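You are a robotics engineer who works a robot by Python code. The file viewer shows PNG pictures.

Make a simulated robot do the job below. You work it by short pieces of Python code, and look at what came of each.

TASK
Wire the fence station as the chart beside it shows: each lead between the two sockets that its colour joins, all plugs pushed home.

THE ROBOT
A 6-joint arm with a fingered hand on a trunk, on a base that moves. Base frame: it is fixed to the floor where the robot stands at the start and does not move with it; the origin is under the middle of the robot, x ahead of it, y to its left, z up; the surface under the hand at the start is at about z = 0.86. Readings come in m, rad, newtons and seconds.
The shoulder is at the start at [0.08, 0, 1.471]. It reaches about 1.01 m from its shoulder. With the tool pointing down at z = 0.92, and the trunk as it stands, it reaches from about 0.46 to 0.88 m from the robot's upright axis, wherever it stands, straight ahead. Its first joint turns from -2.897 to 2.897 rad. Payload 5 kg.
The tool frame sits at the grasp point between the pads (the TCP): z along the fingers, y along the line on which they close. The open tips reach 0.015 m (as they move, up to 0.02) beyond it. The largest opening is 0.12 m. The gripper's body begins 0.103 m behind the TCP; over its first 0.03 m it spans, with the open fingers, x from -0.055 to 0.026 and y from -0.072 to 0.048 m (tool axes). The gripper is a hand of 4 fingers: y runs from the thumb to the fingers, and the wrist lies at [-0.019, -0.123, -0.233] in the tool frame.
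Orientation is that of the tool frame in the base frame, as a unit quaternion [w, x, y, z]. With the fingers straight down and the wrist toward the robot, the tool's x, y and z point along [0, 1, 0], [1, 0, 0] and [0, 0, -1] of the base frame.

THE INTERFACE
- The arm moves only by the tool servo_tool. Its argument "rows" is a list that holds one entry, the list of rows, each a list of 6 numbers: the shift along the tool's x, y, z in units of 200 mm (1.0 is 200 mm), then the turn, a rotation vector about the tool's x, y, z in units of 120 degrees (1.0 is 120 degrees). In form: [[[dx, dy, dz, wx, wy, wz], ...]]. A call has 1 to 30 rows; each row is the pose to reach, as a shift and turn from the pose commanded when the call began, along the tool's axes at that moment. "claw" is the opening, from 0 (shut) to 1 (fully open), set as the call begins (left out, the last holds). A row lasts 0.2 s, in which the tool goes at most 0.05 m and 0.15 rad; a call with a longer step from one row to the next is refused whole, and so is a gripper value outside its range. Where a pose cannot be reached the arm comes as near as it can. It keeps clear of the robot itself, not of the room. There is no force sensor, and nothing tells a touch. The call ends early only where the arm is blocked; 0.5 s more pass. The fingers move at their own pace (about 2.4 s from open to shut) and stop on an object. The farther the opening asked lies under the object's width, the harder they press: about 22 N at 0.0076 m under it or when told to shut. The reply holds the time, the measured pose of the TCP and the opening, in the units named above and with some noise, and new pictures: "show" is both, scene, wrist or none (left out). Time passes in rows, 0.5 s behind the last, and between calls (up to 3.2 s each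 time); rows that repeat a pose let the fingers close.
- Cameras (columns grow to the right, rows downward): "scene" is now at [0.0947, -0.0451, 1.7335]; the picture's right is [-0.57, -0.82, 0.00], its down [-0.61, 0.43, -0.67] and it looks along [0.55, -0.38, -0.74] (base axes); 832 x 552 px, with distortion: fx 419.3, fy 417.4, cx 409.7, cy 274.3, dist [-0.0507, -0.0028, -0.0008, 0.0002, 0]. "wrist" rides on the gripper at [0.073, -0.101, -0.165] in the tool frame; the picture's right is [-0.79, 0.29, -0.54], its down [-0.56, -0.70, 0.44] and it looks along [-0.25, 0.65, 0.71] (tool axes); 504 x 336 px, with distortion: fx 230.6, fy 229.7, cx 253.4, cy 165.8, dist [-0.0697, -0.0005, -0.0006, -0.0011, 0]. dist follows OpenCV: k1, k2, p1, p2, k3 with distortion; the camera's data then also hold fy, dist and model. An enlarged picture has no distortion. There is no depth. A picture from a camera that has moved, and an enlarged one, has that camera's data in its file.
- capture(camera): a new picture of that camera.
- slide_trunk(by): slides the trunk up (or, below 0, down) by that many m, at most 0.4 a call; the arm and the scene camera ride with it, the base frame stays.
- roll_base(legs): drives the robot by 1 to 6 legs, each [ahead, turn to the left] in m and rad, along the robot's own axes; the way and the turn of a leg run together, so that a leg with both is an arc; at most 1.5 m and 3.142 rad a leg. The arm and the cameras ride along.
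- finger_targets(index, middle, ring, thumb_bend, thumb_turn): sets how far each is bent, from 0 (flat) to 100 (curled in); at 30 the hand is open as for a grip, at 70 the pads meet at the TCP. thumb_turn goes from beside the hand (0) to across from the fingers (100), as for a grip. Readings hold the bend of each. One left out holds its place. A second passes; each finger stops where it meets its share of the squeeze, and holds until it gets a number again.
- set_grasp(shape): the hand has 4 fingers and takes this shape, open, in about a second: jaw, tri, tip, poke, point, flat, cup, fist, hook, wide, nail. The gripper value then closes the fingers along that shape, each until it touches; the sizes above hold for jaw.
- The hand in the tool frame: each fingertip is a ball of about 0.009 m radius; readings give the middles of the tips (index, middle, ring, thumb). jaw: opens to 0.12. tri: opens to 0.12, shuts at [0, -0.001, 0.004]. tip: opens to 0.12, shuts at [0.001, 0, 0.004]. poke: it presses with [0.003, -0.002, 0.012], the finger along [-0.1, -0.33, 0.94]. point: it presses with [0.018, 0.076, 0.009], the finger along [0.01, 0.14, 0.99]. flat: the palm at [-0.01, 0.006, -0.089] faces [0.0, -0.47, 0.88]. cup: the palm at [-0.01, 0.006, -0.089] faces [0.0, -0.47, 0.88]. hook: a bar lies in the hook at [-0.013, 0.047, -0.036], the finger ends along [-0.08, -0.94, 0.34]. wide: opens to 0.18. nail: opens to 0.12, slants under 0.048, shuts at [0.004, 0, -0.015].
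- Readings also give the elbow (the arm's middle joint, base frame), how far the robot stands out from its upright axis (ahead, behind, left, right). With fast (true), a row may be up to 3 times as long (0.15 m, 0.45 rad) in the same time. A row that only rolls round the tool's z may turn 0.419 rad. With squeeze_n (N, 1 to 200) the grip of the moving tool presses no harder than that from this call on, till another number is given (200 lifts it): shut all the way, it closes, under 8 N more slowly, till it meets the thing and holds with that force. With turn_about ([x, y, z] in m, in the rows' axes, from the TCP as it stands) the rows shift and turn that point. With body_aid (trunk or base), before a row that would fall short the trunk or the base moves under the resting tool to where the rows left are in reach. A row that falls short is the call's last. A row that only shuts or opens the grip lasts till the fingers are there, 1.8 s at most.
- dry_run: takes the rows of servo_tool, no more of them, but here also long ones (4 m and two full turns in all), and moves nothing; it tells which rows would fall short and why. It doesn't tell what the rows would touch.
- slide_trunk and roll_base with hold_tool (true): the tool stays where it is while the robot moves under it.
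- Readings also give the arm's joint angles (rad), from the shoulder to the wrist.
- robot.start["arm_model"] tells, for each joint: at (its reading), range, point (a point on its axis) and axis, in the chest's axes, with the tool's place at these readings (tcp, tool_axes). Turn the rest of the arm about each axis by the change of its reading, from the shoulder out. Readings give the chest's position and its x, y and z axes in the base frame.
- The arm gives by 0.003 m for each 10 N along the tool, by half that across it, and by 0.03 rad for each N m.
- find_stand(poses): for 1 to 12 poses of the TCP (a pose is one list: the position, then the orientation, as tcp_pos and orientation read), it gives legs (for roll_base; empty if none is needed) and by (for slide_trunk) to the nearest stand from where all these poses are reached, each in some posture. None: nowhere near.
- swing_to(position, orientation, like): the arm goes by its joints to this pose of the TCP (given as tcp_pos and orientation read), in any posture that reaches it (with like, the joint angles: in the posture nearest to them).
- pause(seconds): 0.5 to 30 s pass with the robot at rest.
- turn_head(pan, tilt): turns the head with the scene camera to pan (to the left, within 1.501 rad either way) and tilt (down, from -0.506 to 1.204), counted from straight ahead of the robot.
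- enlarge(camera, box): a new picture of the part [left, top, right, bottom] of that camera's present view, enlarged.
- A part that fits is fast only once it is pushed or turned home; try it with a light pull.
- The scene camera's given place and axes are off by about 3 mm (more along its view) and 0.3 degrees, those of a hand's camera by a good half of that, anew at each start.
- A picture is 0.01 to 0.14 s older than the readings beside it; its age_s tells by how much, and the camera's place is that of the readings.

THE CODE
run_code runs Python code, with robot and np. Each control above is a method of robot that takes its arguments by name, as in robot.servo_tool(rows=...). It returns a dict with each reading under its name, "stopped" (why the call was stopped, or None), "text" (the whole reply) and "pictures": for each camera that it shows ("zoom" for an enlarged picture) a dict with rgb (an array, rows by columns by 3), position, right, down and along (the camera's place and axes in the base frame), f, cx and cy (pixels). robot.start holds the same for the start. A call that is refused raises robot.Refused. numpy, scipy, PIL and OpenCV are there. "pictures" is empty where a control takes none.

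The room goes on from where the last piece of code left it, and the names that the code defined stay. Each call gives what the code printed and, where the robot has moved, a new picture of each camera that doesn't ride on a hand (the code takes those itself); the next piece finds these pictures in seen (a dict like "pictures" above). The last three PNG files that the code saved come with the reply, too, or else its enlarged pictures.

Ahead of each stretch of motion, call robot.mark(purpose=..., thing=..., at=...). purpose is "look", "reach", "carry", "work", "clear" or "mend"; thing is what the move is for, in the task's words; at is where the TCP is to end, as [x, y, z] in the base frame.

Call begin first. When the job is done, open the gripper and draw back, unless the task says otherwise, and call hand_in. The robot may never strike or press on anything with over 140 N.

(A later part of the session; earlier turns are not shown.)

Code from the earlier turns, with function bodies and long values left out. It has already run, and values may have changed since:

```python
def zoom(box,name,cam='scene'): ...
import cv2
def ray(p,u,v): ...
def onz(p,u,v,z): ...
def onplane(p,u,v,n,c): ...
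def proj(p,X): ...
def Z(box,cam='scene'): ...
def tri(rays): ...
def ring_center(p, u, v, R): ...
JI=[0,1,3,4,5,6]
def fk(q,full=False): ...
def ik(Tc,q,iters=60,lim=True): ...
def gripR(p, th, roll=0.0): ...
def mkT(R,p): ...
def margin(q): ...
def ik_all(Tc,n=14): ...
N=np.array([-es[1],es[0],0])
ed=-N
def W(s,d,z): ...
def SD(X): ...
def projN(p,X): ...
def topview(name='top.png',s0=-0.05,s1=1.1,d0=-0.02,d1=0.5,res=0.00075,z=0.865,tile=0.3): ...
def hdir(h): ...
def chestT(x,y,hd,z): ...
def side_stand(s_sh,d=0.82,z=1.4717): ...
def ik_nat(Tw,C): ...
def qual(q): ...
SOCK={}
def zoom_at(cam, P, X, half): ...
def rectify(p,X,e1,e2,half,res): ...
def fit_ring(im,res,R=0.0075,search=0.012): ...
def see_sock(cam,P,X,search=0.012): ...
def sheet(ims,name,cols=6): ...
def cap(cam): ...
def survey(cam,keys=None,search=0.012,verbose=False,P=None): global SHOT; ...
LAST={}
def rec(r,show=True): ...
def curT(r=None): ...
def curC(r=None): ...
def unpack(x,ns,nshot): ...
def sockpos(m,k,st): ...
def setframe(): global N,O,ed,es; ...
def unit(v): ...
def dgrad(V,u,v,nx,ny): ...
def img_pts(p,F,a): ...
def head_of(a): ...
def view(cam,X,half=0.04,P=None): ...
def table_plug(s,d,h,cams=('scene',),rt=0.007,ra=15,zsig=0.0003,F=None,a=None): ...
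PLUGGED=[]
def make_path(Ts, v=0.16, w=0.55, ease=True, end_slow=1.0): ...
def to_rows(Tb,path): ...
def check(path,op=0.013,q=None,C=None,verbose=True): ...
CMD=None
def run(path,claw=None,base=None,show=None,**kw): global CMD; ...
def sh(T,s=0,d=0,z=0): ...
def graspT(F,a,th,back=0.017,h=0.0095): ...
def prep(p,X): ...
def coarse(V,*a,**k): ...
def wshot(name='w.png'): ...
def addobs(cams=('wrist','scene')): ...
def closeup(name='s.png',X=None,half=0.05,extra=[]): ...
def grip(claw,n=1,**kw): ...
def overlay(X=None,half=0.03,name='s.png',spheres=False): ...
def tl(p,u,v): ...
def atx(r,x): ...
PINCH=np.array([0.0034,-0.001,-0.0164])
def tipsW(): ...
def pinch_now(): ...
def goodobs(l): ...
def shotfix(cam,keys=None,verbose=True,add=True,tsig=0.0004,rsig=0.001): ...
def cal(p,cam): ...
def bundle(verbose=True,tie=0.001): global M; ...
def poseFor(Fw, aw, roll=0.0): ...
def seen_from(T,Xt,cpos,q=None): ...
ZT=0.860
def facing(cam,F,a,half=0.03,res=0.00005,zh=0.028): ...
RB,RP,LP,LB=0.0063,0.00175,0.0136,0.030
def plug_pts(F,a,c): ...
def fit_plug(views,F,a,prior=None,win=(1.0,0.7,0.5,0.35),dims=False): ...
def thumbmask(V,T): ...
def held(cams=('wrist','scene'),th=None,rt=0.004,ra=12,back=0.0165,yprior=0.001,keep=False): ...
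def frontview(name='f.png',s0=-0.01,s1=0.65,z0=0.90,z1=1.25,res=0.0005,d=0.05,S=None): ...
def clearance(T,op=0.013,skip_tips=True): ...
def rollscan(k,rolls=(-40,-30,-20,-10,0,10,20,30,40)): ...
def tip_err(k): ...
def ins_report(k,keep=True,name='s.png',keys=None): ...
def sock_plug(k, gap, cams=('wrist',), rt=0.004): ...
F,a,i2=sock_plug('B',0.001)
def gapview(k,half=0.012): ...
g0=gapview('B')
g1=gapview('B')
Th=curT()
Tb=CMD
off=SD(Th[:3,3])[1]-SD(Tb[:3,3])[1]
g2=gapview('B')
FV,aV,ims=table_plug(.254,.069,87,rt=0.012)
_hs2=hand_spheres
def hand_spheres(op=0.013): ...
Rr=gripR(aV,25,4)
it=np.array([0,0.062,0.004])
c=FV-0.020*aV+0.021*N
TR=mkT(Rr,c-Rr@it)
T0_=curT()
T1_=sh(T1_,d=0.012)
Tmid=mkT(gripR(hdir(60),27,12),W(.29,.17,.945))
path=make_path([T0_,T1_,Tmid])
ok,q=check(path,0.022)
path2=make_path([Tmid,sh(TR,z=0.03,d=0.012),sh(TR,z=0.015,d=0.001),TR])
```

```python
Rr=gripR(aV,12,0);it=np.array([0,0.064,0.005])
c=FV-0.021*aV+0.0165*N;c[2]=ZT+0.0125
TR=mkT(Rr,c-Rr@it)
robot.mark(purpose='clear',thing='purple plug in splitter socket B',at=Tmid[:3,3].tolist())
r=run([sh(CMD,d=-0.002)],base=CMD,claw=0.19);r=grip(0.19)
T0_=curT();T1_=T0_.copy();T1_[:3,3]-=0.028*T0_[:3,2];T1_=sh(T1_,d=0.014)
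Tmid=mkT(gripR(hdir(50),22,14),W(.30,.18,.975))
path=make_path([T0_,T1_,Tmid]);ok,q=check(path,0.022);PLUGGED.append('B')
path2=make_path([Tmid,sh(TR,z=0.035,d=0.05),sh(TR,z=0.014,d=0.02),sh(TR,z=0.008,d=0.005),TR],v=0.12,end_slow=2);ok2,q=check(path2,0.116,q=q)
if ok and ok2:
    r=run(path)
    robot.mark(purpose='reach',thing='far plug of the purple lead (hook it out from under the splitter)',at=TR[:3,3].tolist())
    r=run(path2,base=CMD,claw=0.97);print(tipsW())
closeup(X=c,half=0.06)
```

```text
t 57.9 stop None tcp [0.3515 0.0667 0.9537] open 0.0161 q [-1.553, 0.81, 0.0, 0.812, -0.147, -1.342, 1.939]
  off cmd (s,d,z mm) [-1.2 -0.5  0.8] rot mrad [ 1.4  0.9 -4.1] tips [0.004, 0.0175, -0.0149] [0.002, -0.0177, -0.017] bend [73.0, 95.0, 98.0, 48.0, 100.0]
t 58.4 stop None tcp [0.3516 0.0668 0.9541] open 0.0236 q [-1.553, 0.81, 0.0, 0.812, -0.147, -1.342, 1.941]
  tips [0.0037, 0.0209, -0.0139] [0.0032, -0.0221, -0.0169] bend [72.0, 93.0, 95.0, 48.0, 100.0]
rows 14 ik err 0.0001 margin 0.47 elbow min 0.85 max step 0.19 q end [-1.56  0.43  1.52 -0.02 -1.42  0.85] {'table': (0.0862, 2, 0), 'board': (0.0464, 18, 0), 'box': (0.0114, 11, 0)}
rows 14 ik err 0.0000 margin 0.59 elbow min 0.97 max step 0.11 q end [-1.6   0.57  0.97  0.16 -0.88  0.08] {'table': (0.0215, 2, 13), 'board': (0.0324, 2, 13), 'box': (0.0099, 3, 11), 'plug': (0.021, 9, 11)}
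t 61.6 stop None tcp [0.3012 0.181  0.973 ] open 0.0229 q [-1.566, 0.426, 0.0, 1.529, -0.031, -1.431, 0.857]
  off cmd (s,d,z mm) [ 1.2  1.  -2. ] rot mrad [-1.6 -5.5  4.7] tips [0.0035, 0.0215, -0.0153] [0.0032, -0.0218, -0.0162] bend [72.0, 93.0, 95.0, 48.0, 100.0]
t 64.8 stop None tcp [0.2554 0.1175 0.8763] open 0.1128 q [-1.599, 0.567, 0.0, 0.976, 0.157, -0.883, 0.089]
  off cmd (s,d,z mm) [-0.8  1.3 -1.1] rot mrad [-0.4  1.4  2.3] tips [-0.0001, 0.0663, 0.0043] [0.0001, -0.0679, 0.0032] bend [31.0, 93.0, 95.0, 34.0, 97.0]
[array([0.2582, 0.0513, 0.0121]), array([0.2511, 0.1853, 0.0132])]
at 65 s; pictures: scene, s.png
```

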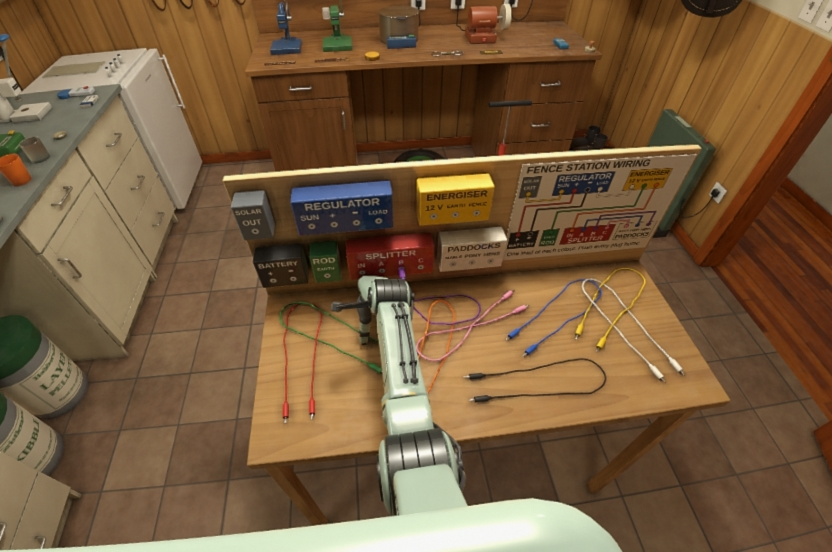

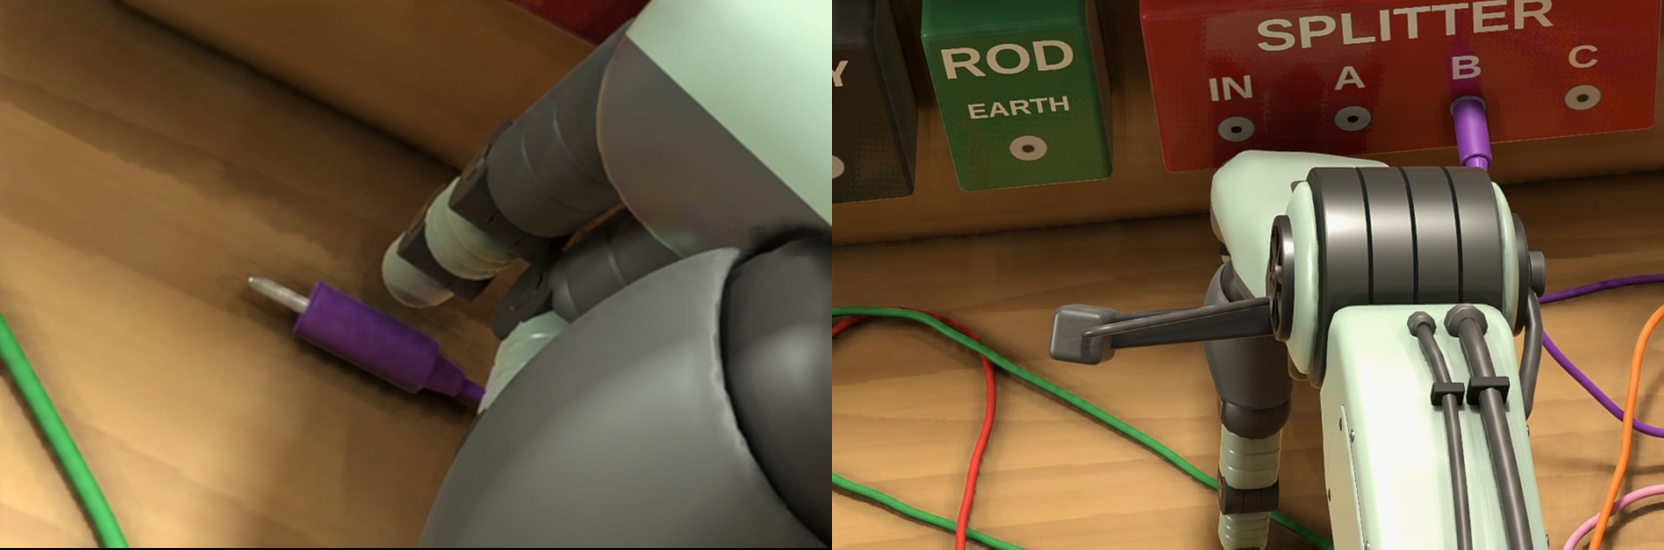

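```python
FV,aV,ims=table_plug(0,0,0,('wrist',),rt=0.012,ra=24,F=FV,a=aV)
robot.mark(purpose='work',thing='far plug of the purple lead (draw it out from under the splitter)',at=sh(TR,d=0.055)[:3,3].tolist())
path=make_path([CMD,sh(TR,d=0.055,z=0.0005)],v=0.05)
r=run(path,base=CMD);print(tipsW())
FV,aV,ims=table_plug(0,0,0,('wrist',),rt=0.015,ra=36,F=FV+0.05*ed,a=aV);closeup(X=FV,half=0.06,extra=ims)
```

```text
plug mid [0.2524 0.0691 0.8666] head 87.4 pitch -0.1 score 27.0 ['24:0.17 16:0.02 5:0.10 6:-0.00 3:-0.06 3:-0.02']
t 66.8 stop None tcp [0.2564 0.1723 0.8764] open 0.113 q [-1.602, 0.396, 0.0, 1.258, 0.14, -0.991, 0.115]
  off cmd (s,d,z mm) [ 0.2  1.  -1.5] rot mrad [-1.7  2.9  3.3] tips [-0.0001, 0.0663, 0.0043] [0.0001, -0.0679, 0.0032] bend [31.0, 93.0, 95.0, 34.0, 97.0]
[array([0.2592, 0.106 , 0.0122]), array([0.252 , 0.24  , 0.0132])]
plug mid [0.2555 0.1182 0.8663] head 103.6 pitch 0.1 score 24.1 ['23:0.05 13:-0.09 3:0.12 6:-0.02 4:-0.09 3:-0.00']
at 67 s; pictures: scene, s.png
```

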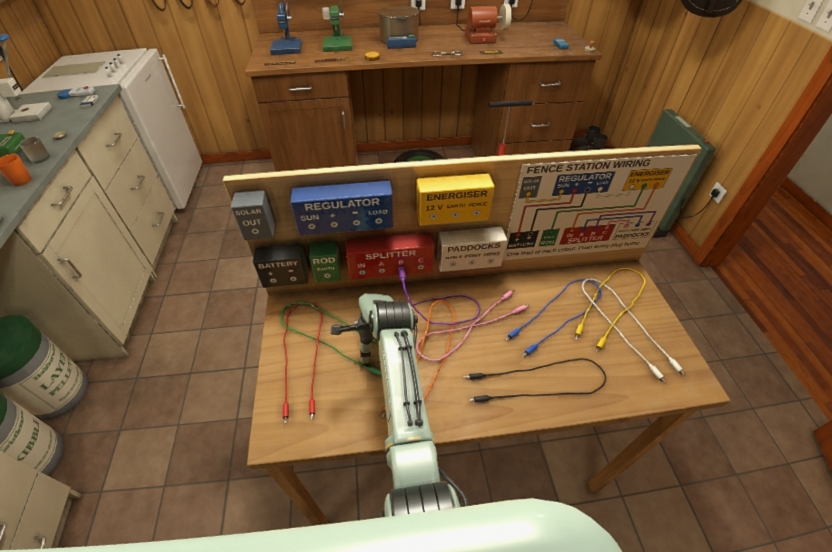

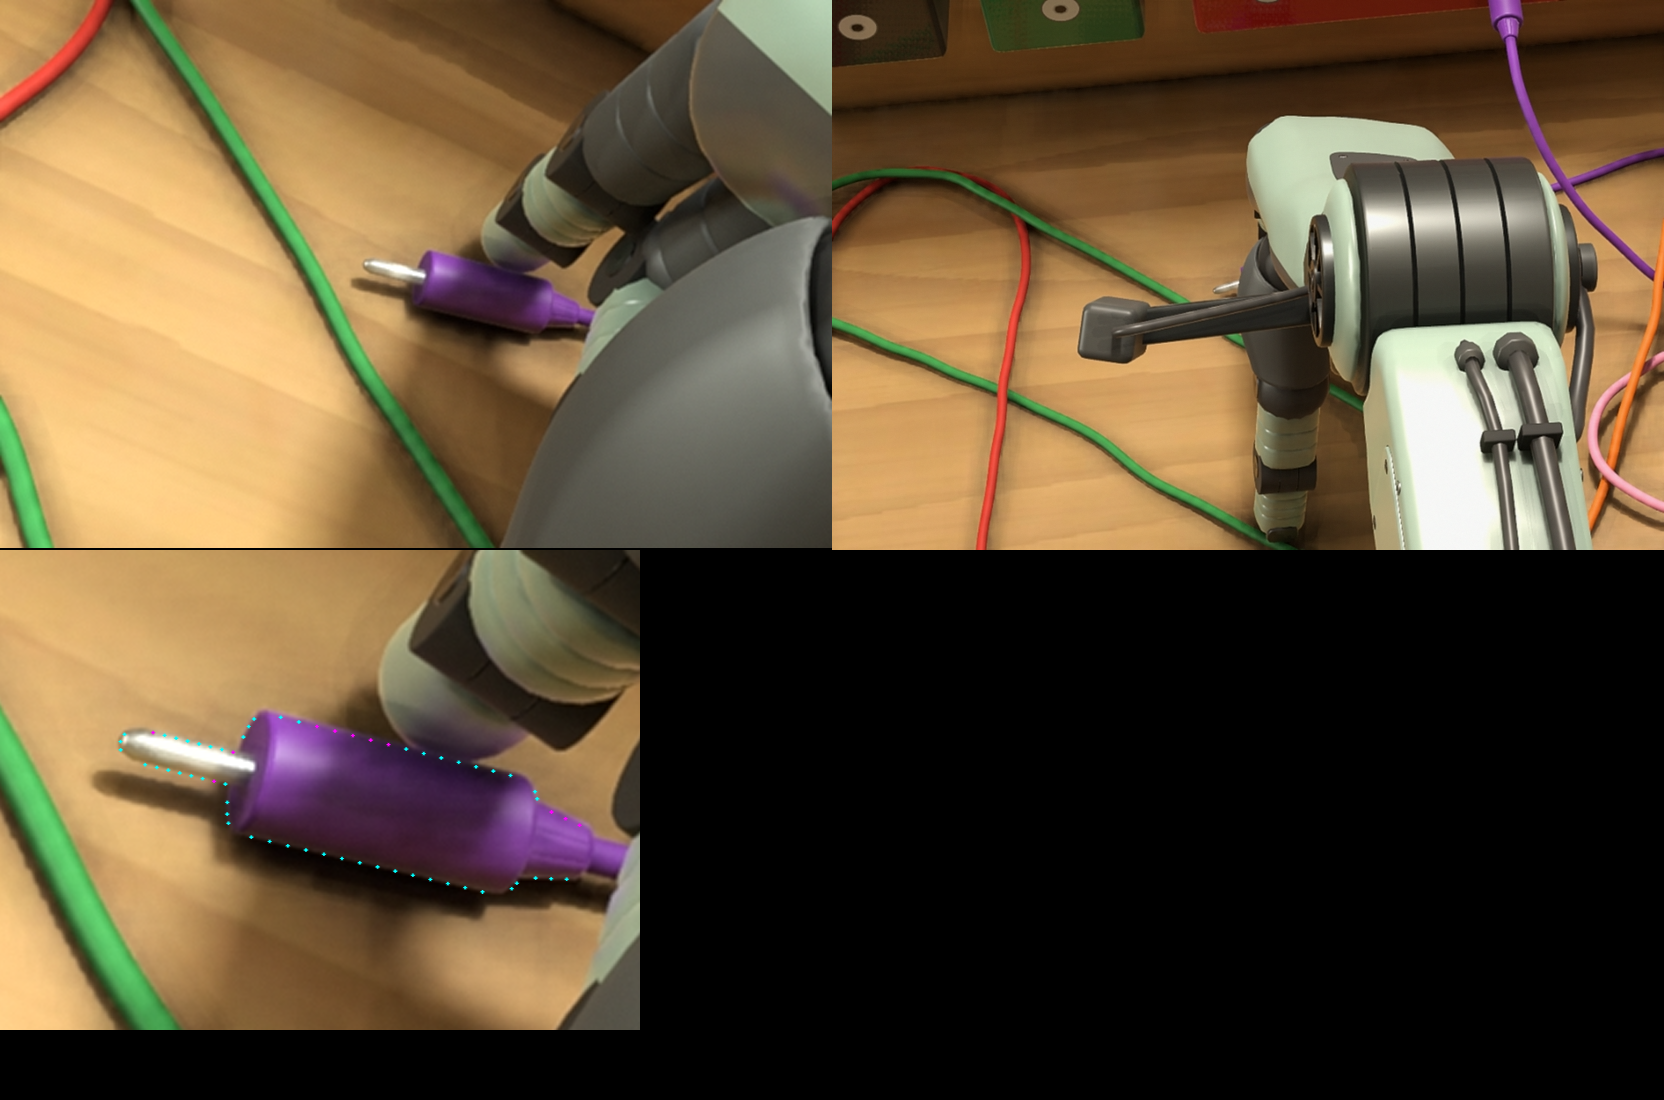

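```python
for th in(30,34):
  for dd in(0,0.015,0.03):
    for dh in(0,-8):
        a2=hdir(head_of(aV)+dh);T=graspT(FV-0.015*aV+0.015*a2+dd*ed,a2,th,back=0.02,h=0.010)
        print(th,dd,dh,{k:v for k,v in clearance(T,0.025).items() if k!='board'},{k:v for k,v in clearance(sh(T,z=0.018),0.025).items() if k in('box','plug')},'ik %.2f'%qual(ik_nat(T,curC())))
```

```text
30 0 0 {'table': (0.0046, 7), 'box': (0.0078, 14), 'plug': (-0.0011, 14)} {'box': (0.007, 10), 'plug': (-0.0073, 14)} ik -1.00
30 0 -8 {'table': (0.0046, 7), 'box': (0.0174, 14), 'plug': (0.0011, 14)} {'box': (0.0133, 10), 'plug': (-0.0047, 14)} ik 0.17
30 0.015 0 {'table': (0.0046, 7), 'box': (0.0228, 14), 'plug': (0.0055, 14)} {'box': (0.0214, 10), 'plug': (0.0002, 14)} ik -0.09
30 0.015 -8 {'table': (0.0046, 7), 'box': (0.0321, 4), 'plug': (0.01, 14)} {'box': (0.0279, 10), 'plug': (0.0052, 14)} ik 0.35
30 0.03 0 {'table': (0.0046, 7), 'box': (0.0378, 14), 'plug': (0.0151, 14)} {'box': (0.0356, 9), 'plug': (0.0107, 14)} ik 0.27
30 0.03 -8 {'table': (0.0046, 7), 'box': (0.0467, 4), 'plug': (0.0211, 14)} {'box': (0.0392, 3), 'plug': (0.0172, 14)} ik 0.48
34 0 0 {'table': (0.0012, 7), 'box': (0.0069, 14), 'plug': (-0.0025, 14)} {'box': (0.0066, 14), 'plug': (-0.0112, 14)} ik -1.00
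34 0 -8 {'table': (0.0012, 7), 'box': (0.0172, 14), 'plug': (0.0, 14)} {'box': (0.0142, 10), 'plug': (-0.0082, 14)} ik -1.00
34 0.015 0 {'table': (0.0012, 7), 'box': (0.0219, 14), 'plug': (0.0039, 14)} {'box': (0.0215, 10), 'plug': (-0.0035, 14)} ik -1.00
34 0.015 -8 {'table': (0.0012, 7), 'box': (0.0321, 14), 'plug': (0.009, 14)} {'box': (0.0284, 10), 'plug': (0.0024, 14)} ik 0.25
34 0.03 0 {'table': (0.0012, 7), 'box': (0.0368, 14), 'plug': (0.0135, 14)} {'box': (0.036, 10), 'plug': (0.0074, 14)} ik 0.08
34 0.03 -8 {'table': (0.0012, 7), 'box': (0.0467, 4), 'plug': (0.0202, 14)} {'box': (0.0396, 3), 'plug': (0.0148, 14)} ik 0.40
at 67 s; pictures: none, as the robot has not moved
```

```python
Tb=CMD
path=make_path([Tb,sh(Tb,s=0.009,d=-0.006),sh(Tb,s=0.018,d=-0.004,z=0.0005),sh(Tb,s=0.017,d=0.03,z=0.0005)],v=0.05)
r=run(path,base=CMD);print(tipsW())
FV,aV,ims=table_plug(0,0,0,('wrist',),rt=0.015,ra=36,F=FV+0.005*ed,a=hdir(80));closeup(X=FV,half=0.06)
```

```text
t 69.4 stop None tcp [0.2738 0.2024 0.877 ] open 0.108 q [-1.569, 0.314, 0.0, 1.388, 0.159, -1.042, 0.087]
  off cmd (s,d,z mm) [ 0.6  1.2 -1.4] rot mrad [-1.7  2.9  3.3] tips [-0.0006, 0.066, 0.004] [0.0001, -0.0679, 0.0032] bend [32.0, 93.0, 95.0, 34.0, 97.0]
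[array([0.2772, 0.1365, 0.013 ]), array([0.2694, 0.2702, 0.0138])]
plug mid [0.2527 0.1439 0.8666] head 89.2 pitch -0.2 score 26.3 ['19:0.12 16:-0.12 6:0.14 6:-0.06 4:-0.02 3:0.16']
at 70 s; pictures: scene, s.png
```

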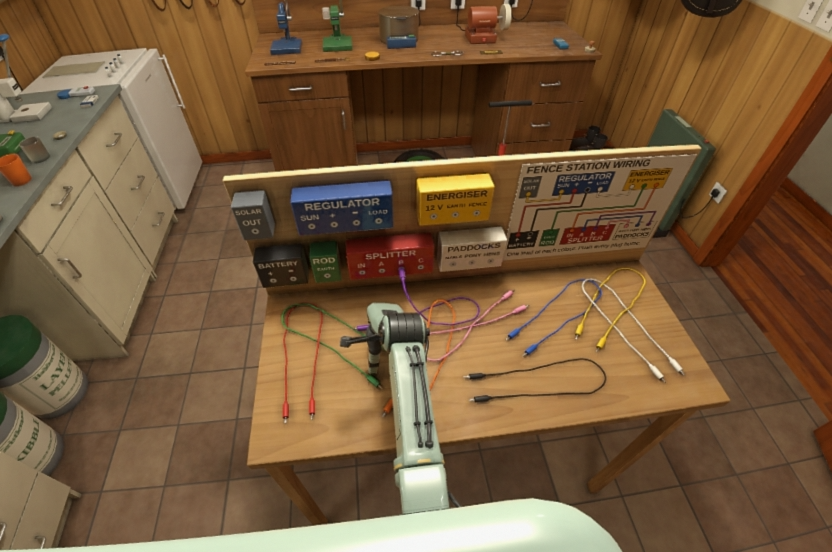

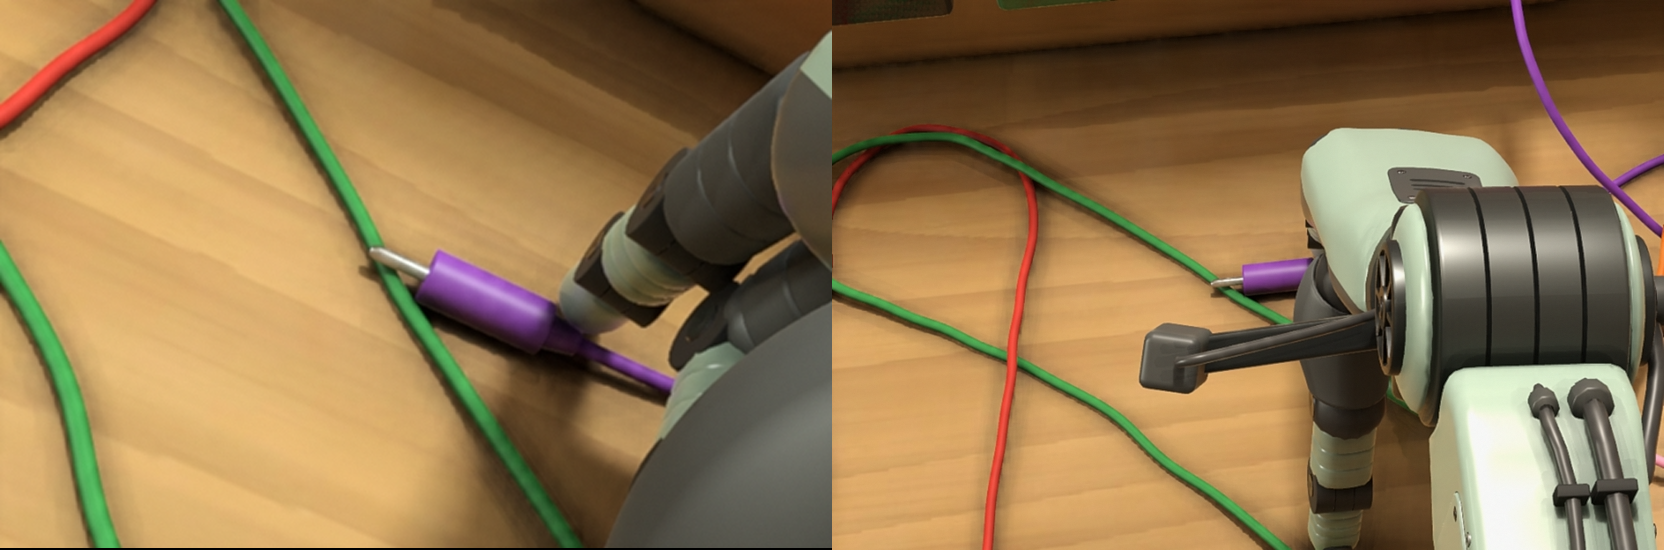

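```python
aG=hdir(-127);FG=W(.305,.218,ZT+RB)+0.015*aG
TG=graspT(FG,aG,125,back=0.02,h=0.0095)
for dz in(0,-.05,-.08,-.11):
    C=curC();C[2,3]+=dz;print(dz,'%.2f'%qual(ik_nat(TG,C)),'%.2f'%qual(ik_nat(sh(TG,z=.03),C)),'%.2f'%qual(ik_nat(mkT(gripR(N,125,0),SOCK['ROD']-0.02*N),C)))
print(clearance(TG,0.025))
TP=sh(TG,z=0.035+0.07)
path=make_path([curT(),sh(curT(),z=0.03,d=-0.003),TP]);ok,q=check(path,0.06)
```

```text
0 -1.00 -1.00 0.77
-0.05 -1.00 -1.00 0.92
-0.08 -1.00 0.05 0.99
-0.11 0.05 0.26 0.94
{'table': (0.002, 2), 'board': (0.1255, 14), 'box': (0.0797, 14), 'plug': (0.0858, 9)}
rows 16 ik err 0.0004 margin 0.17 elbow min 0.21 max step 0.20 q end [-1.94  0.98  0.21 -1.03 -1.61  0.85] {'table': (0.0275, 2, 0), 'board': (0.1255, 14, 15), 'box': (0.0798, 14, 15), 'plug': (0.0673, 9, 1)}
at 70 s; pictures: none, as the robot has not moved
```

```python
def standC(ds=0,dz=0):
    C=curC();C[:3,3]+=ds*C[:3,0];C[2,3]+=dz;return C
def nomT(k,th,ro,pre=0.02): 
    R=gripR(N,th,ro);return mkT(R,SOCK[k]-pre*N-R@PINCH)
TV=graspT(FV,aV,34,back=0.02)
for ds in(0,-.06,-.12):
  for dz in(-.08,-.11,-.14,-.17):
    C=standC(ds,dz);print(ds,dz,['%.2f'%qual(ik_nat(T,C)) for T in(TG,sh(TG,z=.03),nomT('ROD',125,0),nomT('ROD',125,0,.06),TV,nomT('HENS',30,20),nomT('HENS',30,20,.06))])
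```

```text
0 -0.08 ['-1.00', '0.05', '0.90', '0.98', '0.84', '0.65', '0.63']
0 -0.11 ['0.05', '0.26', '0.96', '0.92', '0.90', '0.66', '0.56']
0 -0.14 ['0.26', '0.20', '0.92', '0.87', '0.83', '0.59', '0.49']
0 -0.17 ['0.20', '0.16', '0.87', '0.81', '0.76', '0.53', '0.43']
-0.06 -0.08 ['0.11', '0.35', '0.89', '0.91', '0.79', '0.49', '0.70']
-0.06 -0.11 ['0.35', '0.29', '0.91', '0.86', '0.85', '0.57', '0.63']
-0.06 -0.14 ['0.29', '0.25', '0.86', '0.80', '0.79', '0.63', '0.56']
-0.06 -0.17 ['0.25', '0.21', '0.81', '0.75', '0.72', '0.61', '0.50']
-0.12 -0.08 ['0.32', '0.40', '0.81', '0.85', '0.70', '0.21', '0.58']
-0.12 -0.11 ['0.40', '0.35', '0.85', '0.79', '0.80', '0.33', '0.65']
-0.12 -0.14 ['0.35', '0.31', '0.80', '0.74', '0.75', '0.41', '0.65']
-0.12 -0.17 ['0.31', '0.27', '0.75', '0.69', '0.69', '0.47', '0.58']
at 70 s; pictures: none, as the robot has not moved
```

```python
_check=check
def check(path,op=0.013,q=None,C=None,verbose=True):
    q=np.array(LAST['joint angles'] if q is None else q,float);C=curC() if C is None else C;Ci=np.linalg.inv(C);mm=9;me=0;md=0;cl={};q4=9;el=9
    for i,T in enumerate(path):
        q2,e=ik(Ci@T,q);md=max(md,np.abs(q2-q).max());q=q2;mm=min(mm,margin(q));me=max(me,e);q4=min(q4,q[3])
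        pts=fk(q,True)[1]@C[:3,:3].T+C[:3,3]
        for t in np.linspace(0,1,6):
            x=SD(pts[2]+(pts[4]-pts[2])*t);el=min(el,np.hypot(max(x[1]-.45,0),max(x[2]-ZT,0))-0.07)
        for k,v in clearance(T,op).items():
            if k not in cl or v[0]<cl[k][0]: cl[k]=v+(i,)
    if verbose: print('rows',len(path),'ik err %.4f margin %.2f elbow %.2f step %.2f forearm %.3f'%(me,mm,q4,md,el),'q',np.round(q[JI],2),cl)
    return me<1e-3 and mm>0.02 and el>0.01,q
DZ=-0.13
TP=sh(TG,z=0.035-DZ)
path=make_path([curT(),sh(curT(),z=0.035,d=-0.003),TP],v=0.18,w=0.6);ok,q=check(path,0.06)
robot.mark(purpose='reach',thing='plug of the green lead',at=TG[:3,3].tolist())
if ok:
    r=run(path[:2]);r=run(path[2:],base=CMD,claw=0.2)
    r=rec(robot.slide_trunk(by=DZ));print(r['chest position'],tipsW())
P=wshot();shotfix('scene');shotfix('wrist')
FG,aG,ims=table_plug(0,0,0,('scene',),rt=0.015,ra=24,F=FG,a=aG);closeup(X=FG,half=0.06,extra=ims)
```

```text
rows 15 ik err 0.0000 margin 0.21 elbow 0.74 step 0.15 forearm 0.174 q [-1.94  0.82  0.74 -1.08 -1.8   0.54] {'table': (0.0286, 2, 0), 'board': (0.1255, 14, 14), 'box': (0.0795, 14, 14), 'plug': (0.0677, 9, 1)}
t 70.6 stop None tcp [0.2742 0.1992 0.906 ] open 0.1144 q [-1.569, 0.325, 0.0, 1.456, 0.152, -1.119, 0.101]
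  off cmd (s,d,z mm) [ 0.4 -0.5 -0.1] rot mrad [-0.4 -2.8 -0. ] tips [0.001, 0.0667, 0.005] [0.0001, -0.0679, 0.0032] bend [31.0, 93.0, 95.0, 34.0, 97.0]
t 73.7 stop None tcp [0.3128 0.2235 1.029 ] open 0.0246 q [-1.939, 0.826, 0.0, 0.724, -1.08, -1.798, 0.538]
  off cmd (s,d,z mm) [-1.1  0.   1.1] rot mrad [ 0.5 -6.4  0.2] tips [0.0032, 0.0207, -0.0158] [0.0036, -0.023, -0.0162] bend [72.0, 93.0, 95.0, 48.0, 100.0]
t 75.8 stop None tcp [0.3136 0.2222 0.8993] open 0.0246 q [-1.939, 0.824, 0.0, 0.731, -1.08, -1.799, 0.532]
[0.0518, -0.115, 1.3406] [array([0.3142, 0.1967, 0.0457]), array([0.2875, 0.2313, 0.0456])]
 fix scene ['OUT', 'SUN', 'R+', 'R-', 'LOAD', 'B-', 'ROD', 'IN', 'A', 'C', '12V', 'EARTH', 'FENCE', 'MARES', 'PONY', 'HENS'] [-0.07  0.14  0.18 -0.06  0.11 -0.08] rms 0.04
 fix wrist ['IN', 'A', '12V'] [ 0.36  1.83  0.75 -0.   -0.49 -0.99] rms 0.08
plug mid [0.3047 0.2082 0.8663] head -131.2 pitch 0.4 score 18.9 ['22:-0.03 16:0.07 0:0.00 6:0.00 1:-0.07 3:-0.16']
at 76 s; pictures: scene, w.png, s.png
```

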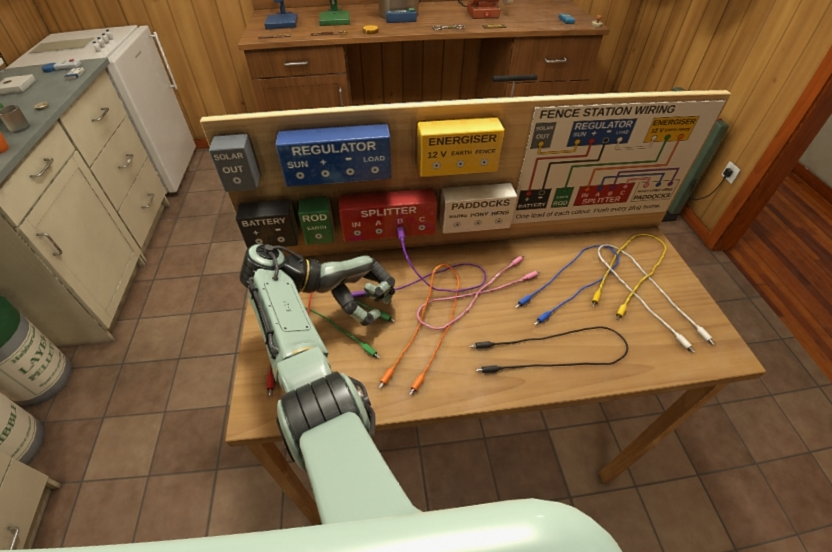

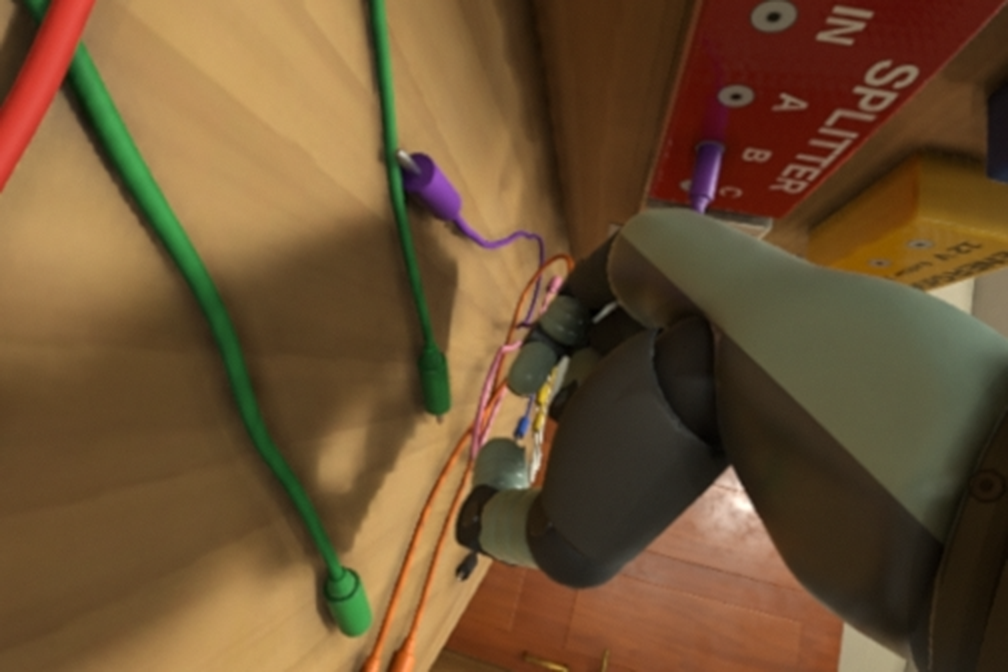

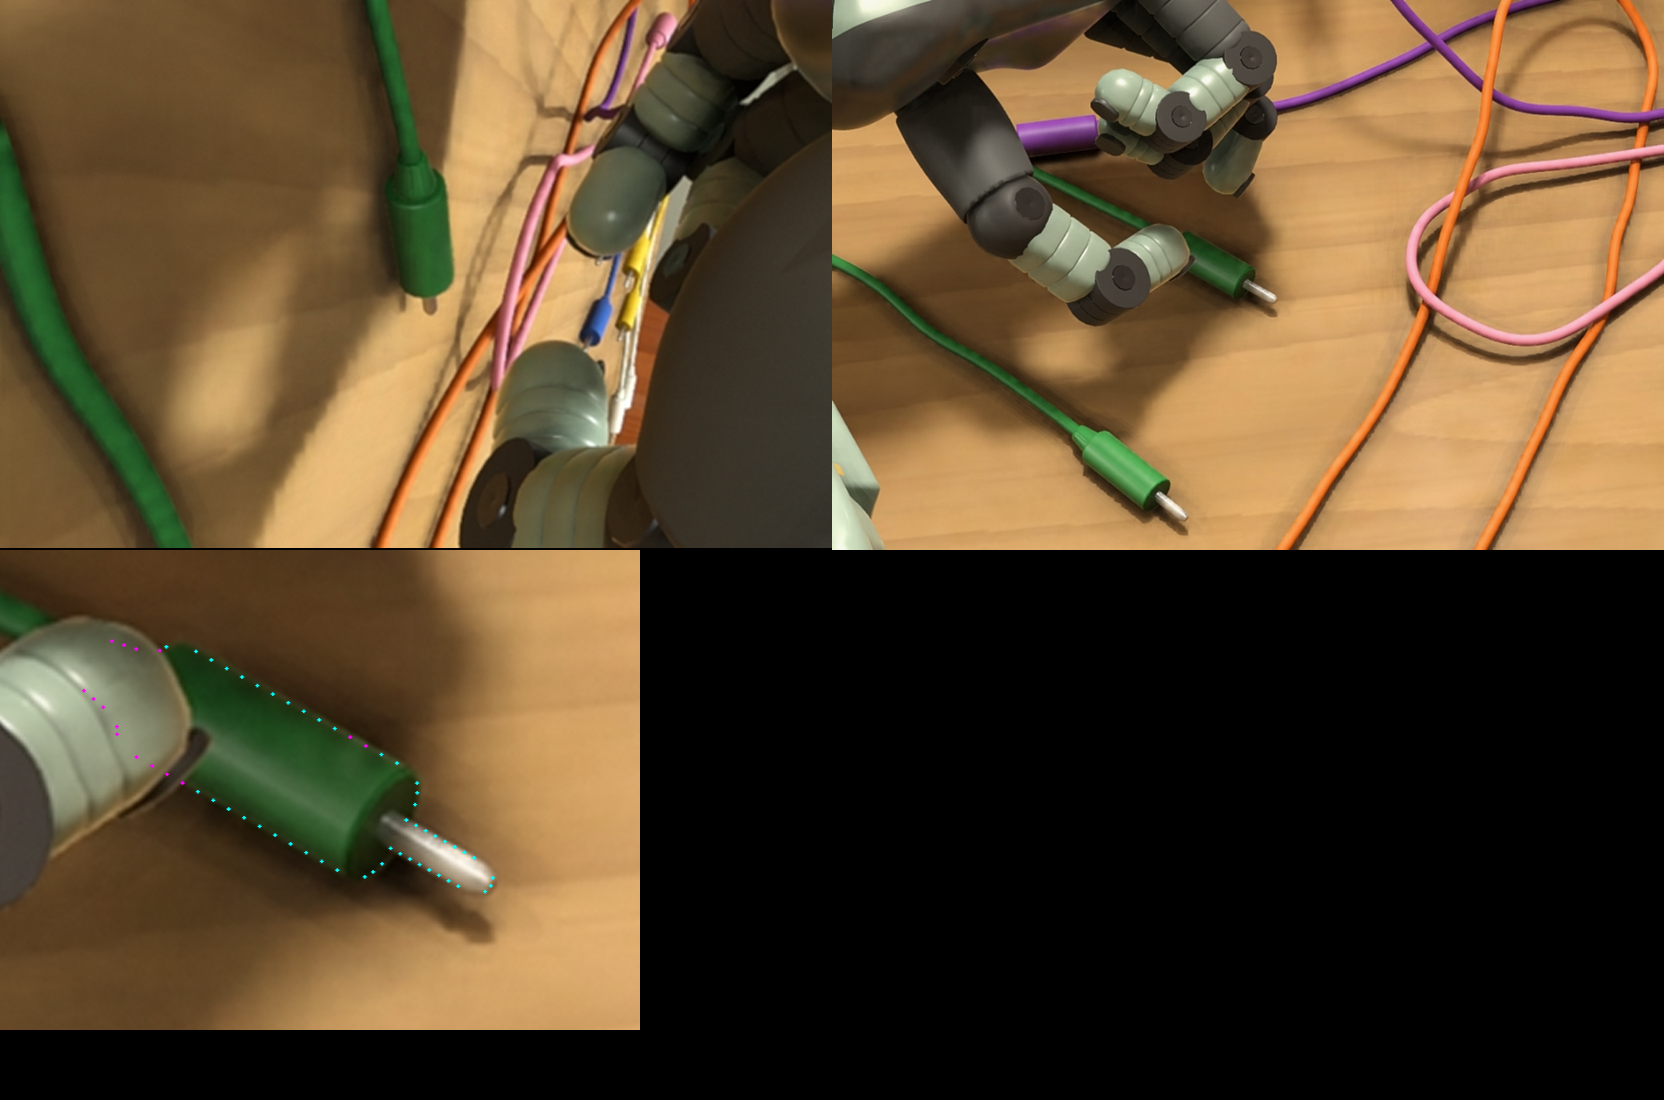

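```python
def pick(F,a,th,back=0.02,h=0.0075,lift=(0.006,0.014,0.024),sq=5,shut=True):
    global TGR
    TGR=graspT(F,a,th,back=back,h=h)
    hz=SD(curT()[:3,3])[2]-TGR[2,3]
    way=[curT()]+([sh(TGR,z=0.018)] if hz>0.024 else [])+[TGR]
    path=make_path(way,v=0.07,end_slow=1.2);ok,q=check(path,0.024)
    if not ok: print('NOT REACHABLE');return False
    r=run(path);print(' tips',tipsW())
    if not shut: return True
    r=grip(0.0,squeeze_n=sq);print(' tips',tipsW())
    return True
def lift(zs=(0.006,0.014,0.024)):
    Tb=CMD;r=run([sh(Tb,z=z) for z in zs],base=CMD);return r
robot.mark(purpose='reach',thing='plug of the green lead',at=graspT(FG,aG,128,back=0.02)[:3,3].tolist())
if pick(FG,aG,128):
    closeup('a.png',X=FG-0.015*aG,half=0.035)
    robot.mark(purpose='carry',thing='plug of the green lead',at=nomT('ROD',128,0,.04)[:3,3].tolist())
    lift();shotfix('scene')
    F,a,ims=held(('scene','wrist'),th=128,back=0.02);closeup('s.png',half=0.035,X=F-0.015*a,extra=ims)
```

```text
rows 6 ik err 0.0004 margin 0.17 elbow 0.21 step 0.13 forearm 0.089 q [-1.92  1.03  0.21 -0.99 -1.65  0.87] {'table': (0.0002, 2, 5), 'board': (0.1141, 14, 2), 'box': (0.0681, 14, 2), 'plug': (0.0735, 9, 2)}
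t 77.4 stop None tcp [0.3123 0.2126 0.8625] open 0.0253 q [-1.92, 1.026, 0.0, 0.23, -0.99, -1.662, 0.86]
  off cmd (s,d,z mm) [-0.5 -1.4  2.4] rot mrad [-4.5  2.3 -1.4] tips [0.0043, 0.0219, -0.0146] [0.0024, -0.0218, -0.0157] bend [72.0, 93.0, 95.0, 48.0, 100.0]
 tips [array([0.316 , 0.1868, 0.0082]), array([0.2876, 0.22  , 0.0103])]
t 78.1 stop None tcp [0.3121 0.2141 0.8639] open 0.0188 q [-1.92, 1.03, 0.0, 0.225, -0.991, -1.658, 0.866]
  tips [0.0038, 0.0177, -0.0143] [0.003, -0.0178, -0.0162] bend [73.0, 93.0, 95.0, 48.0, 100.0]
 tips [array([0.3135, 0.1919, 0.0099]), array([0.2894, 0.2179, 0.0115])]
t 79.2 stop None tcp [0.3118 0.2143 0.8833] open 0.005 q [-1.92, 0.918, 0.0, 0.529, -1.011, -1.765, 0.698]
  off cmd (s,d,z mm) [-1.1  0.3 -0.8] rot mrad [-0.8  0.9 -3.9] tips [0.0061, 0.0085, -0.0162] [0.0034, -0.0119, -0.0174] bend [75.0, 95.0, 98.0, 49.0, 100.0]
 fix scene ['OUT', 'SUN', 'R+', 'R-', 'LOAD', 'ROD', 'IN', 'A', 'C', '12V', 'EARTH', 'FENCE', 'MARES', 'PONY', 'HENS'] [-0.04  0.24  0.07 -0.11  0.03 -0.02] rms 0.05
 first view only: tip [-7.7 -2.2 12.9] a [-0.577  0.011  0.816]
 held tip [-6.4 -1.8 12.6] a [-0.627 -0.026  0.779] theta 128.8 front 16.3 off axis [7.6 0.7 6.1] a.y -0.063 tips 20.6 ['1:0.05 12:-0.06 0:0.00 1:-0.05 2:0.09 2:0.09', '14:0.01 0:0.00 0:0.00 0:0.00 0:0.00 0:0.00']
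at 79 s; pictures: scene, a.png, s.png
```

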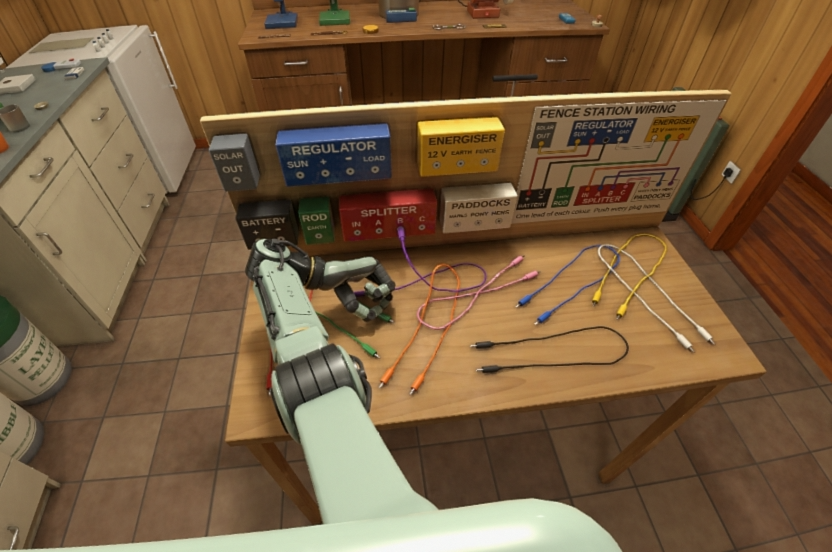

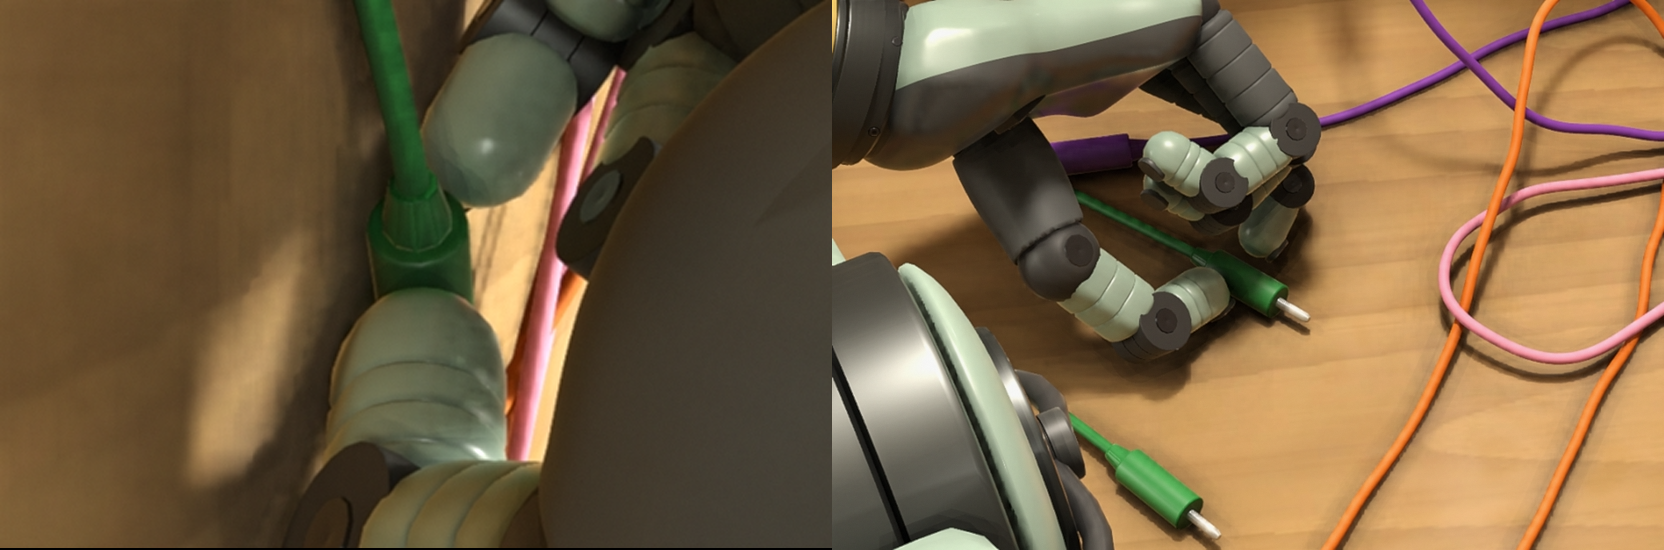

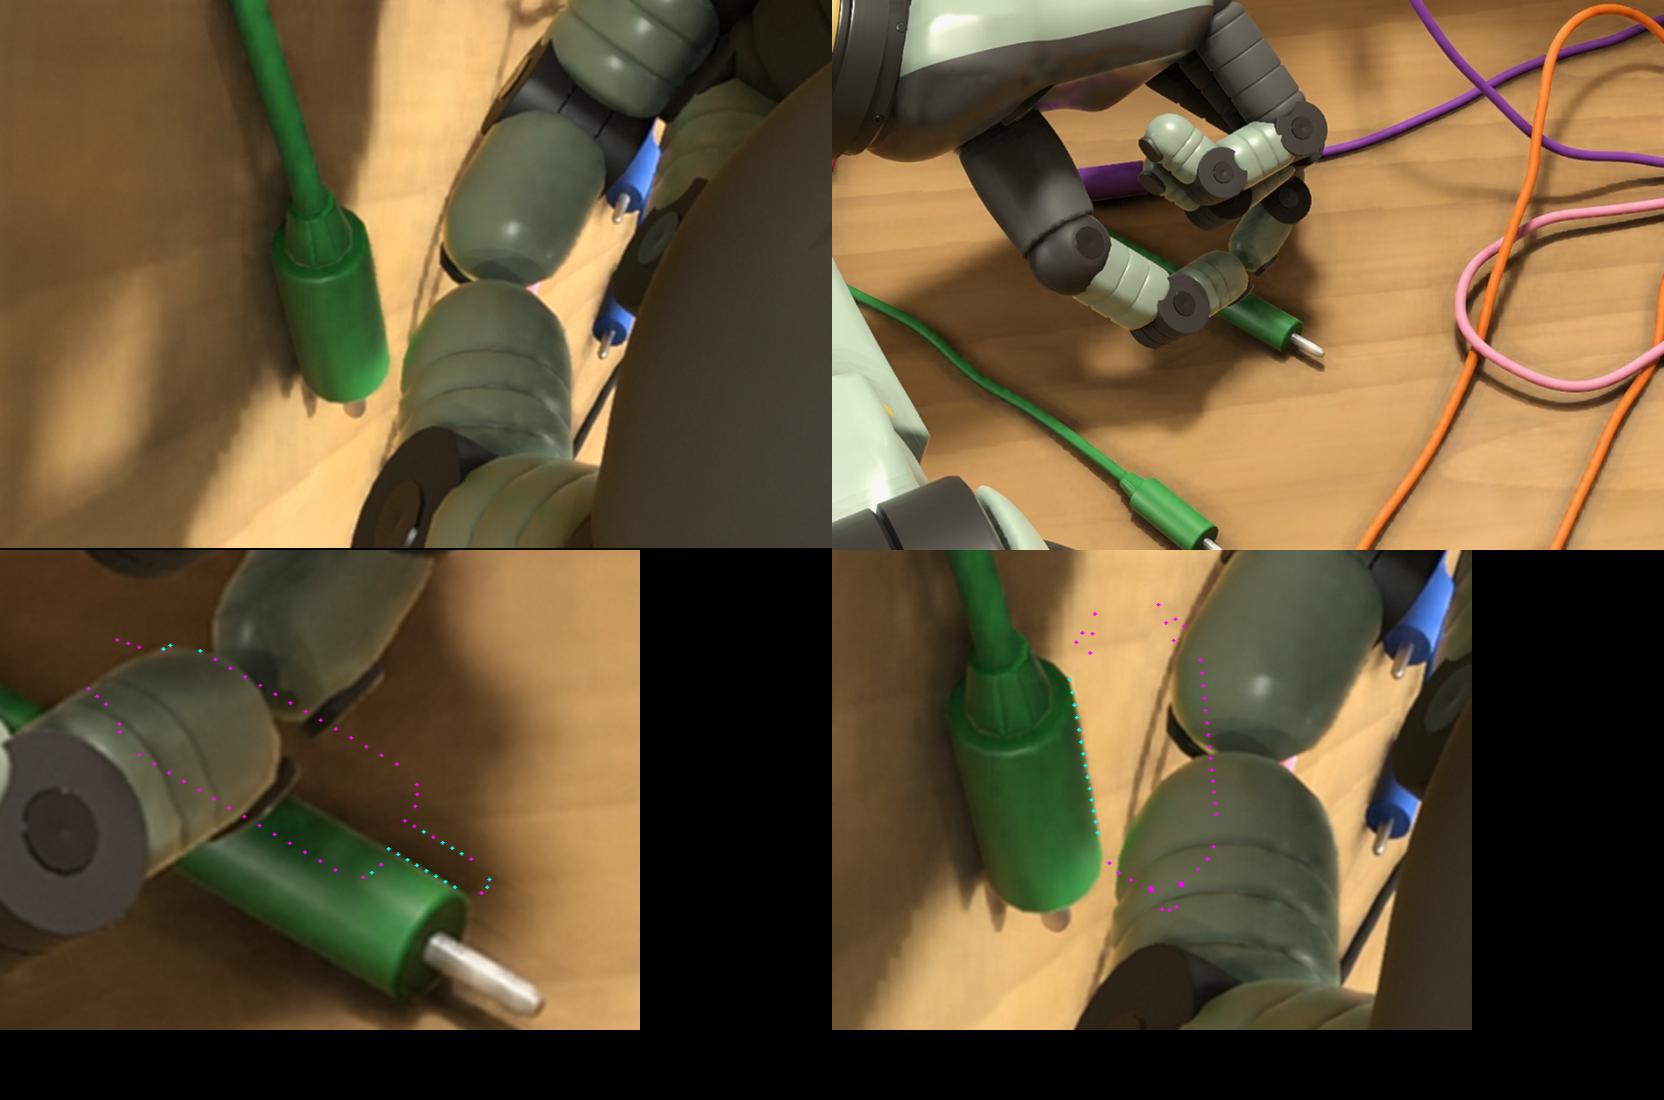

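```python
def shut(sq=7):
    for i in range(4):
        r=grip(0.0,n=1 if i==0 else 2,squeeze_n=sq+2*max(i-1,0))
        if pinch_now()[2]<0.0295: break
    print(' tips',tipsW())
robot.mark(purpose='mend',thing='plug of the green lead (grip again)',at=TGR[:3,3].tolist())
r=grip(0.2)
FG,aG,ims=table_plug(0,0,0,('scene','wrist'),rt=0.005,ra=9,F=FG,a=aG)
if pick(FG,aG,128,h=0.009,shut=False):
    shut(7)
closeup('s.png',X=FG-0.015*aG,half=0.035)
```

```text
t 80.0 stop None tcp [0.3119 0.2143 0.8835] open 0.0237 q [-1.92, 0.918, 0.0, 0.525, -1.012, -1.765, 0.698]
  tips [0.004, 0.021, -0.0147] [0.0024, -0.0223, -0.017] bend [72.0, 93.0, 95.0, 48.0, 100.0]
plug mid [0.304  0.2122 0.8672] head -131.0 pitch -0.0 score 16.7 ['20:0.01 10:0.12 0:0.00 2:-0.06 0:0.00 1:0.20', '27:-0.04 0:0.00 5:-0.02 6:0.11 4:-0.12 3:0.14']
rows 4 ik err 0.0001 margin 0.25 elbow 0.43 step 0.05 forearm 0.090 q [-1.92  0.93  0.43 -1.   -1.72  0.77] {'table': (0.0017, 2, 3), 'board': (0.115, 14, 0), 'box': (0.069, 14, 0), 'plug': (0.0745, 9, 0)}
t 81.0 stop None tcp [0.3114 0.2168 0.8635] open 0.0243 q [-1.922, 0.949, 0.0, 0.4, -1.0, -1.714, 0.782]
  off cmd (s,d,z mm) [-0.8 -1.2  1.9] rot mrad [-0.7 -1.9 -0.3] tips [0.0041, 0.0217, -0.0152] [0.0024, -0.0223, -0.017] bend [72.0, 93.0, 95.0, 48.0, 100.0]
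 tips [array([0.3147, 0.1909, 0.0096]), array([0.2855, 0.2239, 0.012 ])]
t 81.7 stop None tcp [0.3118 0.2185 0.8638] open 0.0166 q [-1.922, 0.942, 0.0, 0.417, -1.002, -1.719, 0.777]
  tips [0.0043, 0.0159, -0.014] [0.0024, -0.0173, -0.0172] bend [73.0, 93.0, 95.0, 48.0, 100.0]
t 82.6 stop None tcp [0.313  0.2157 0.8637] open 0.008 q [-1.92, 0.946, 0.0, 0.41, -1.002, -1.716, 0.78]
  tips [0.0045, 0.0117, -0.0146] [0.0028, -0.0152, -0.0172] bend [74.0, 96.0, 98.0, 48.0, 100.0]
 tips [array([0.3099, 0.1975, 0.0092]), array([0.2915, 0.2172, 0.0121])]
at 83 s; pictures: scene, s.png
```

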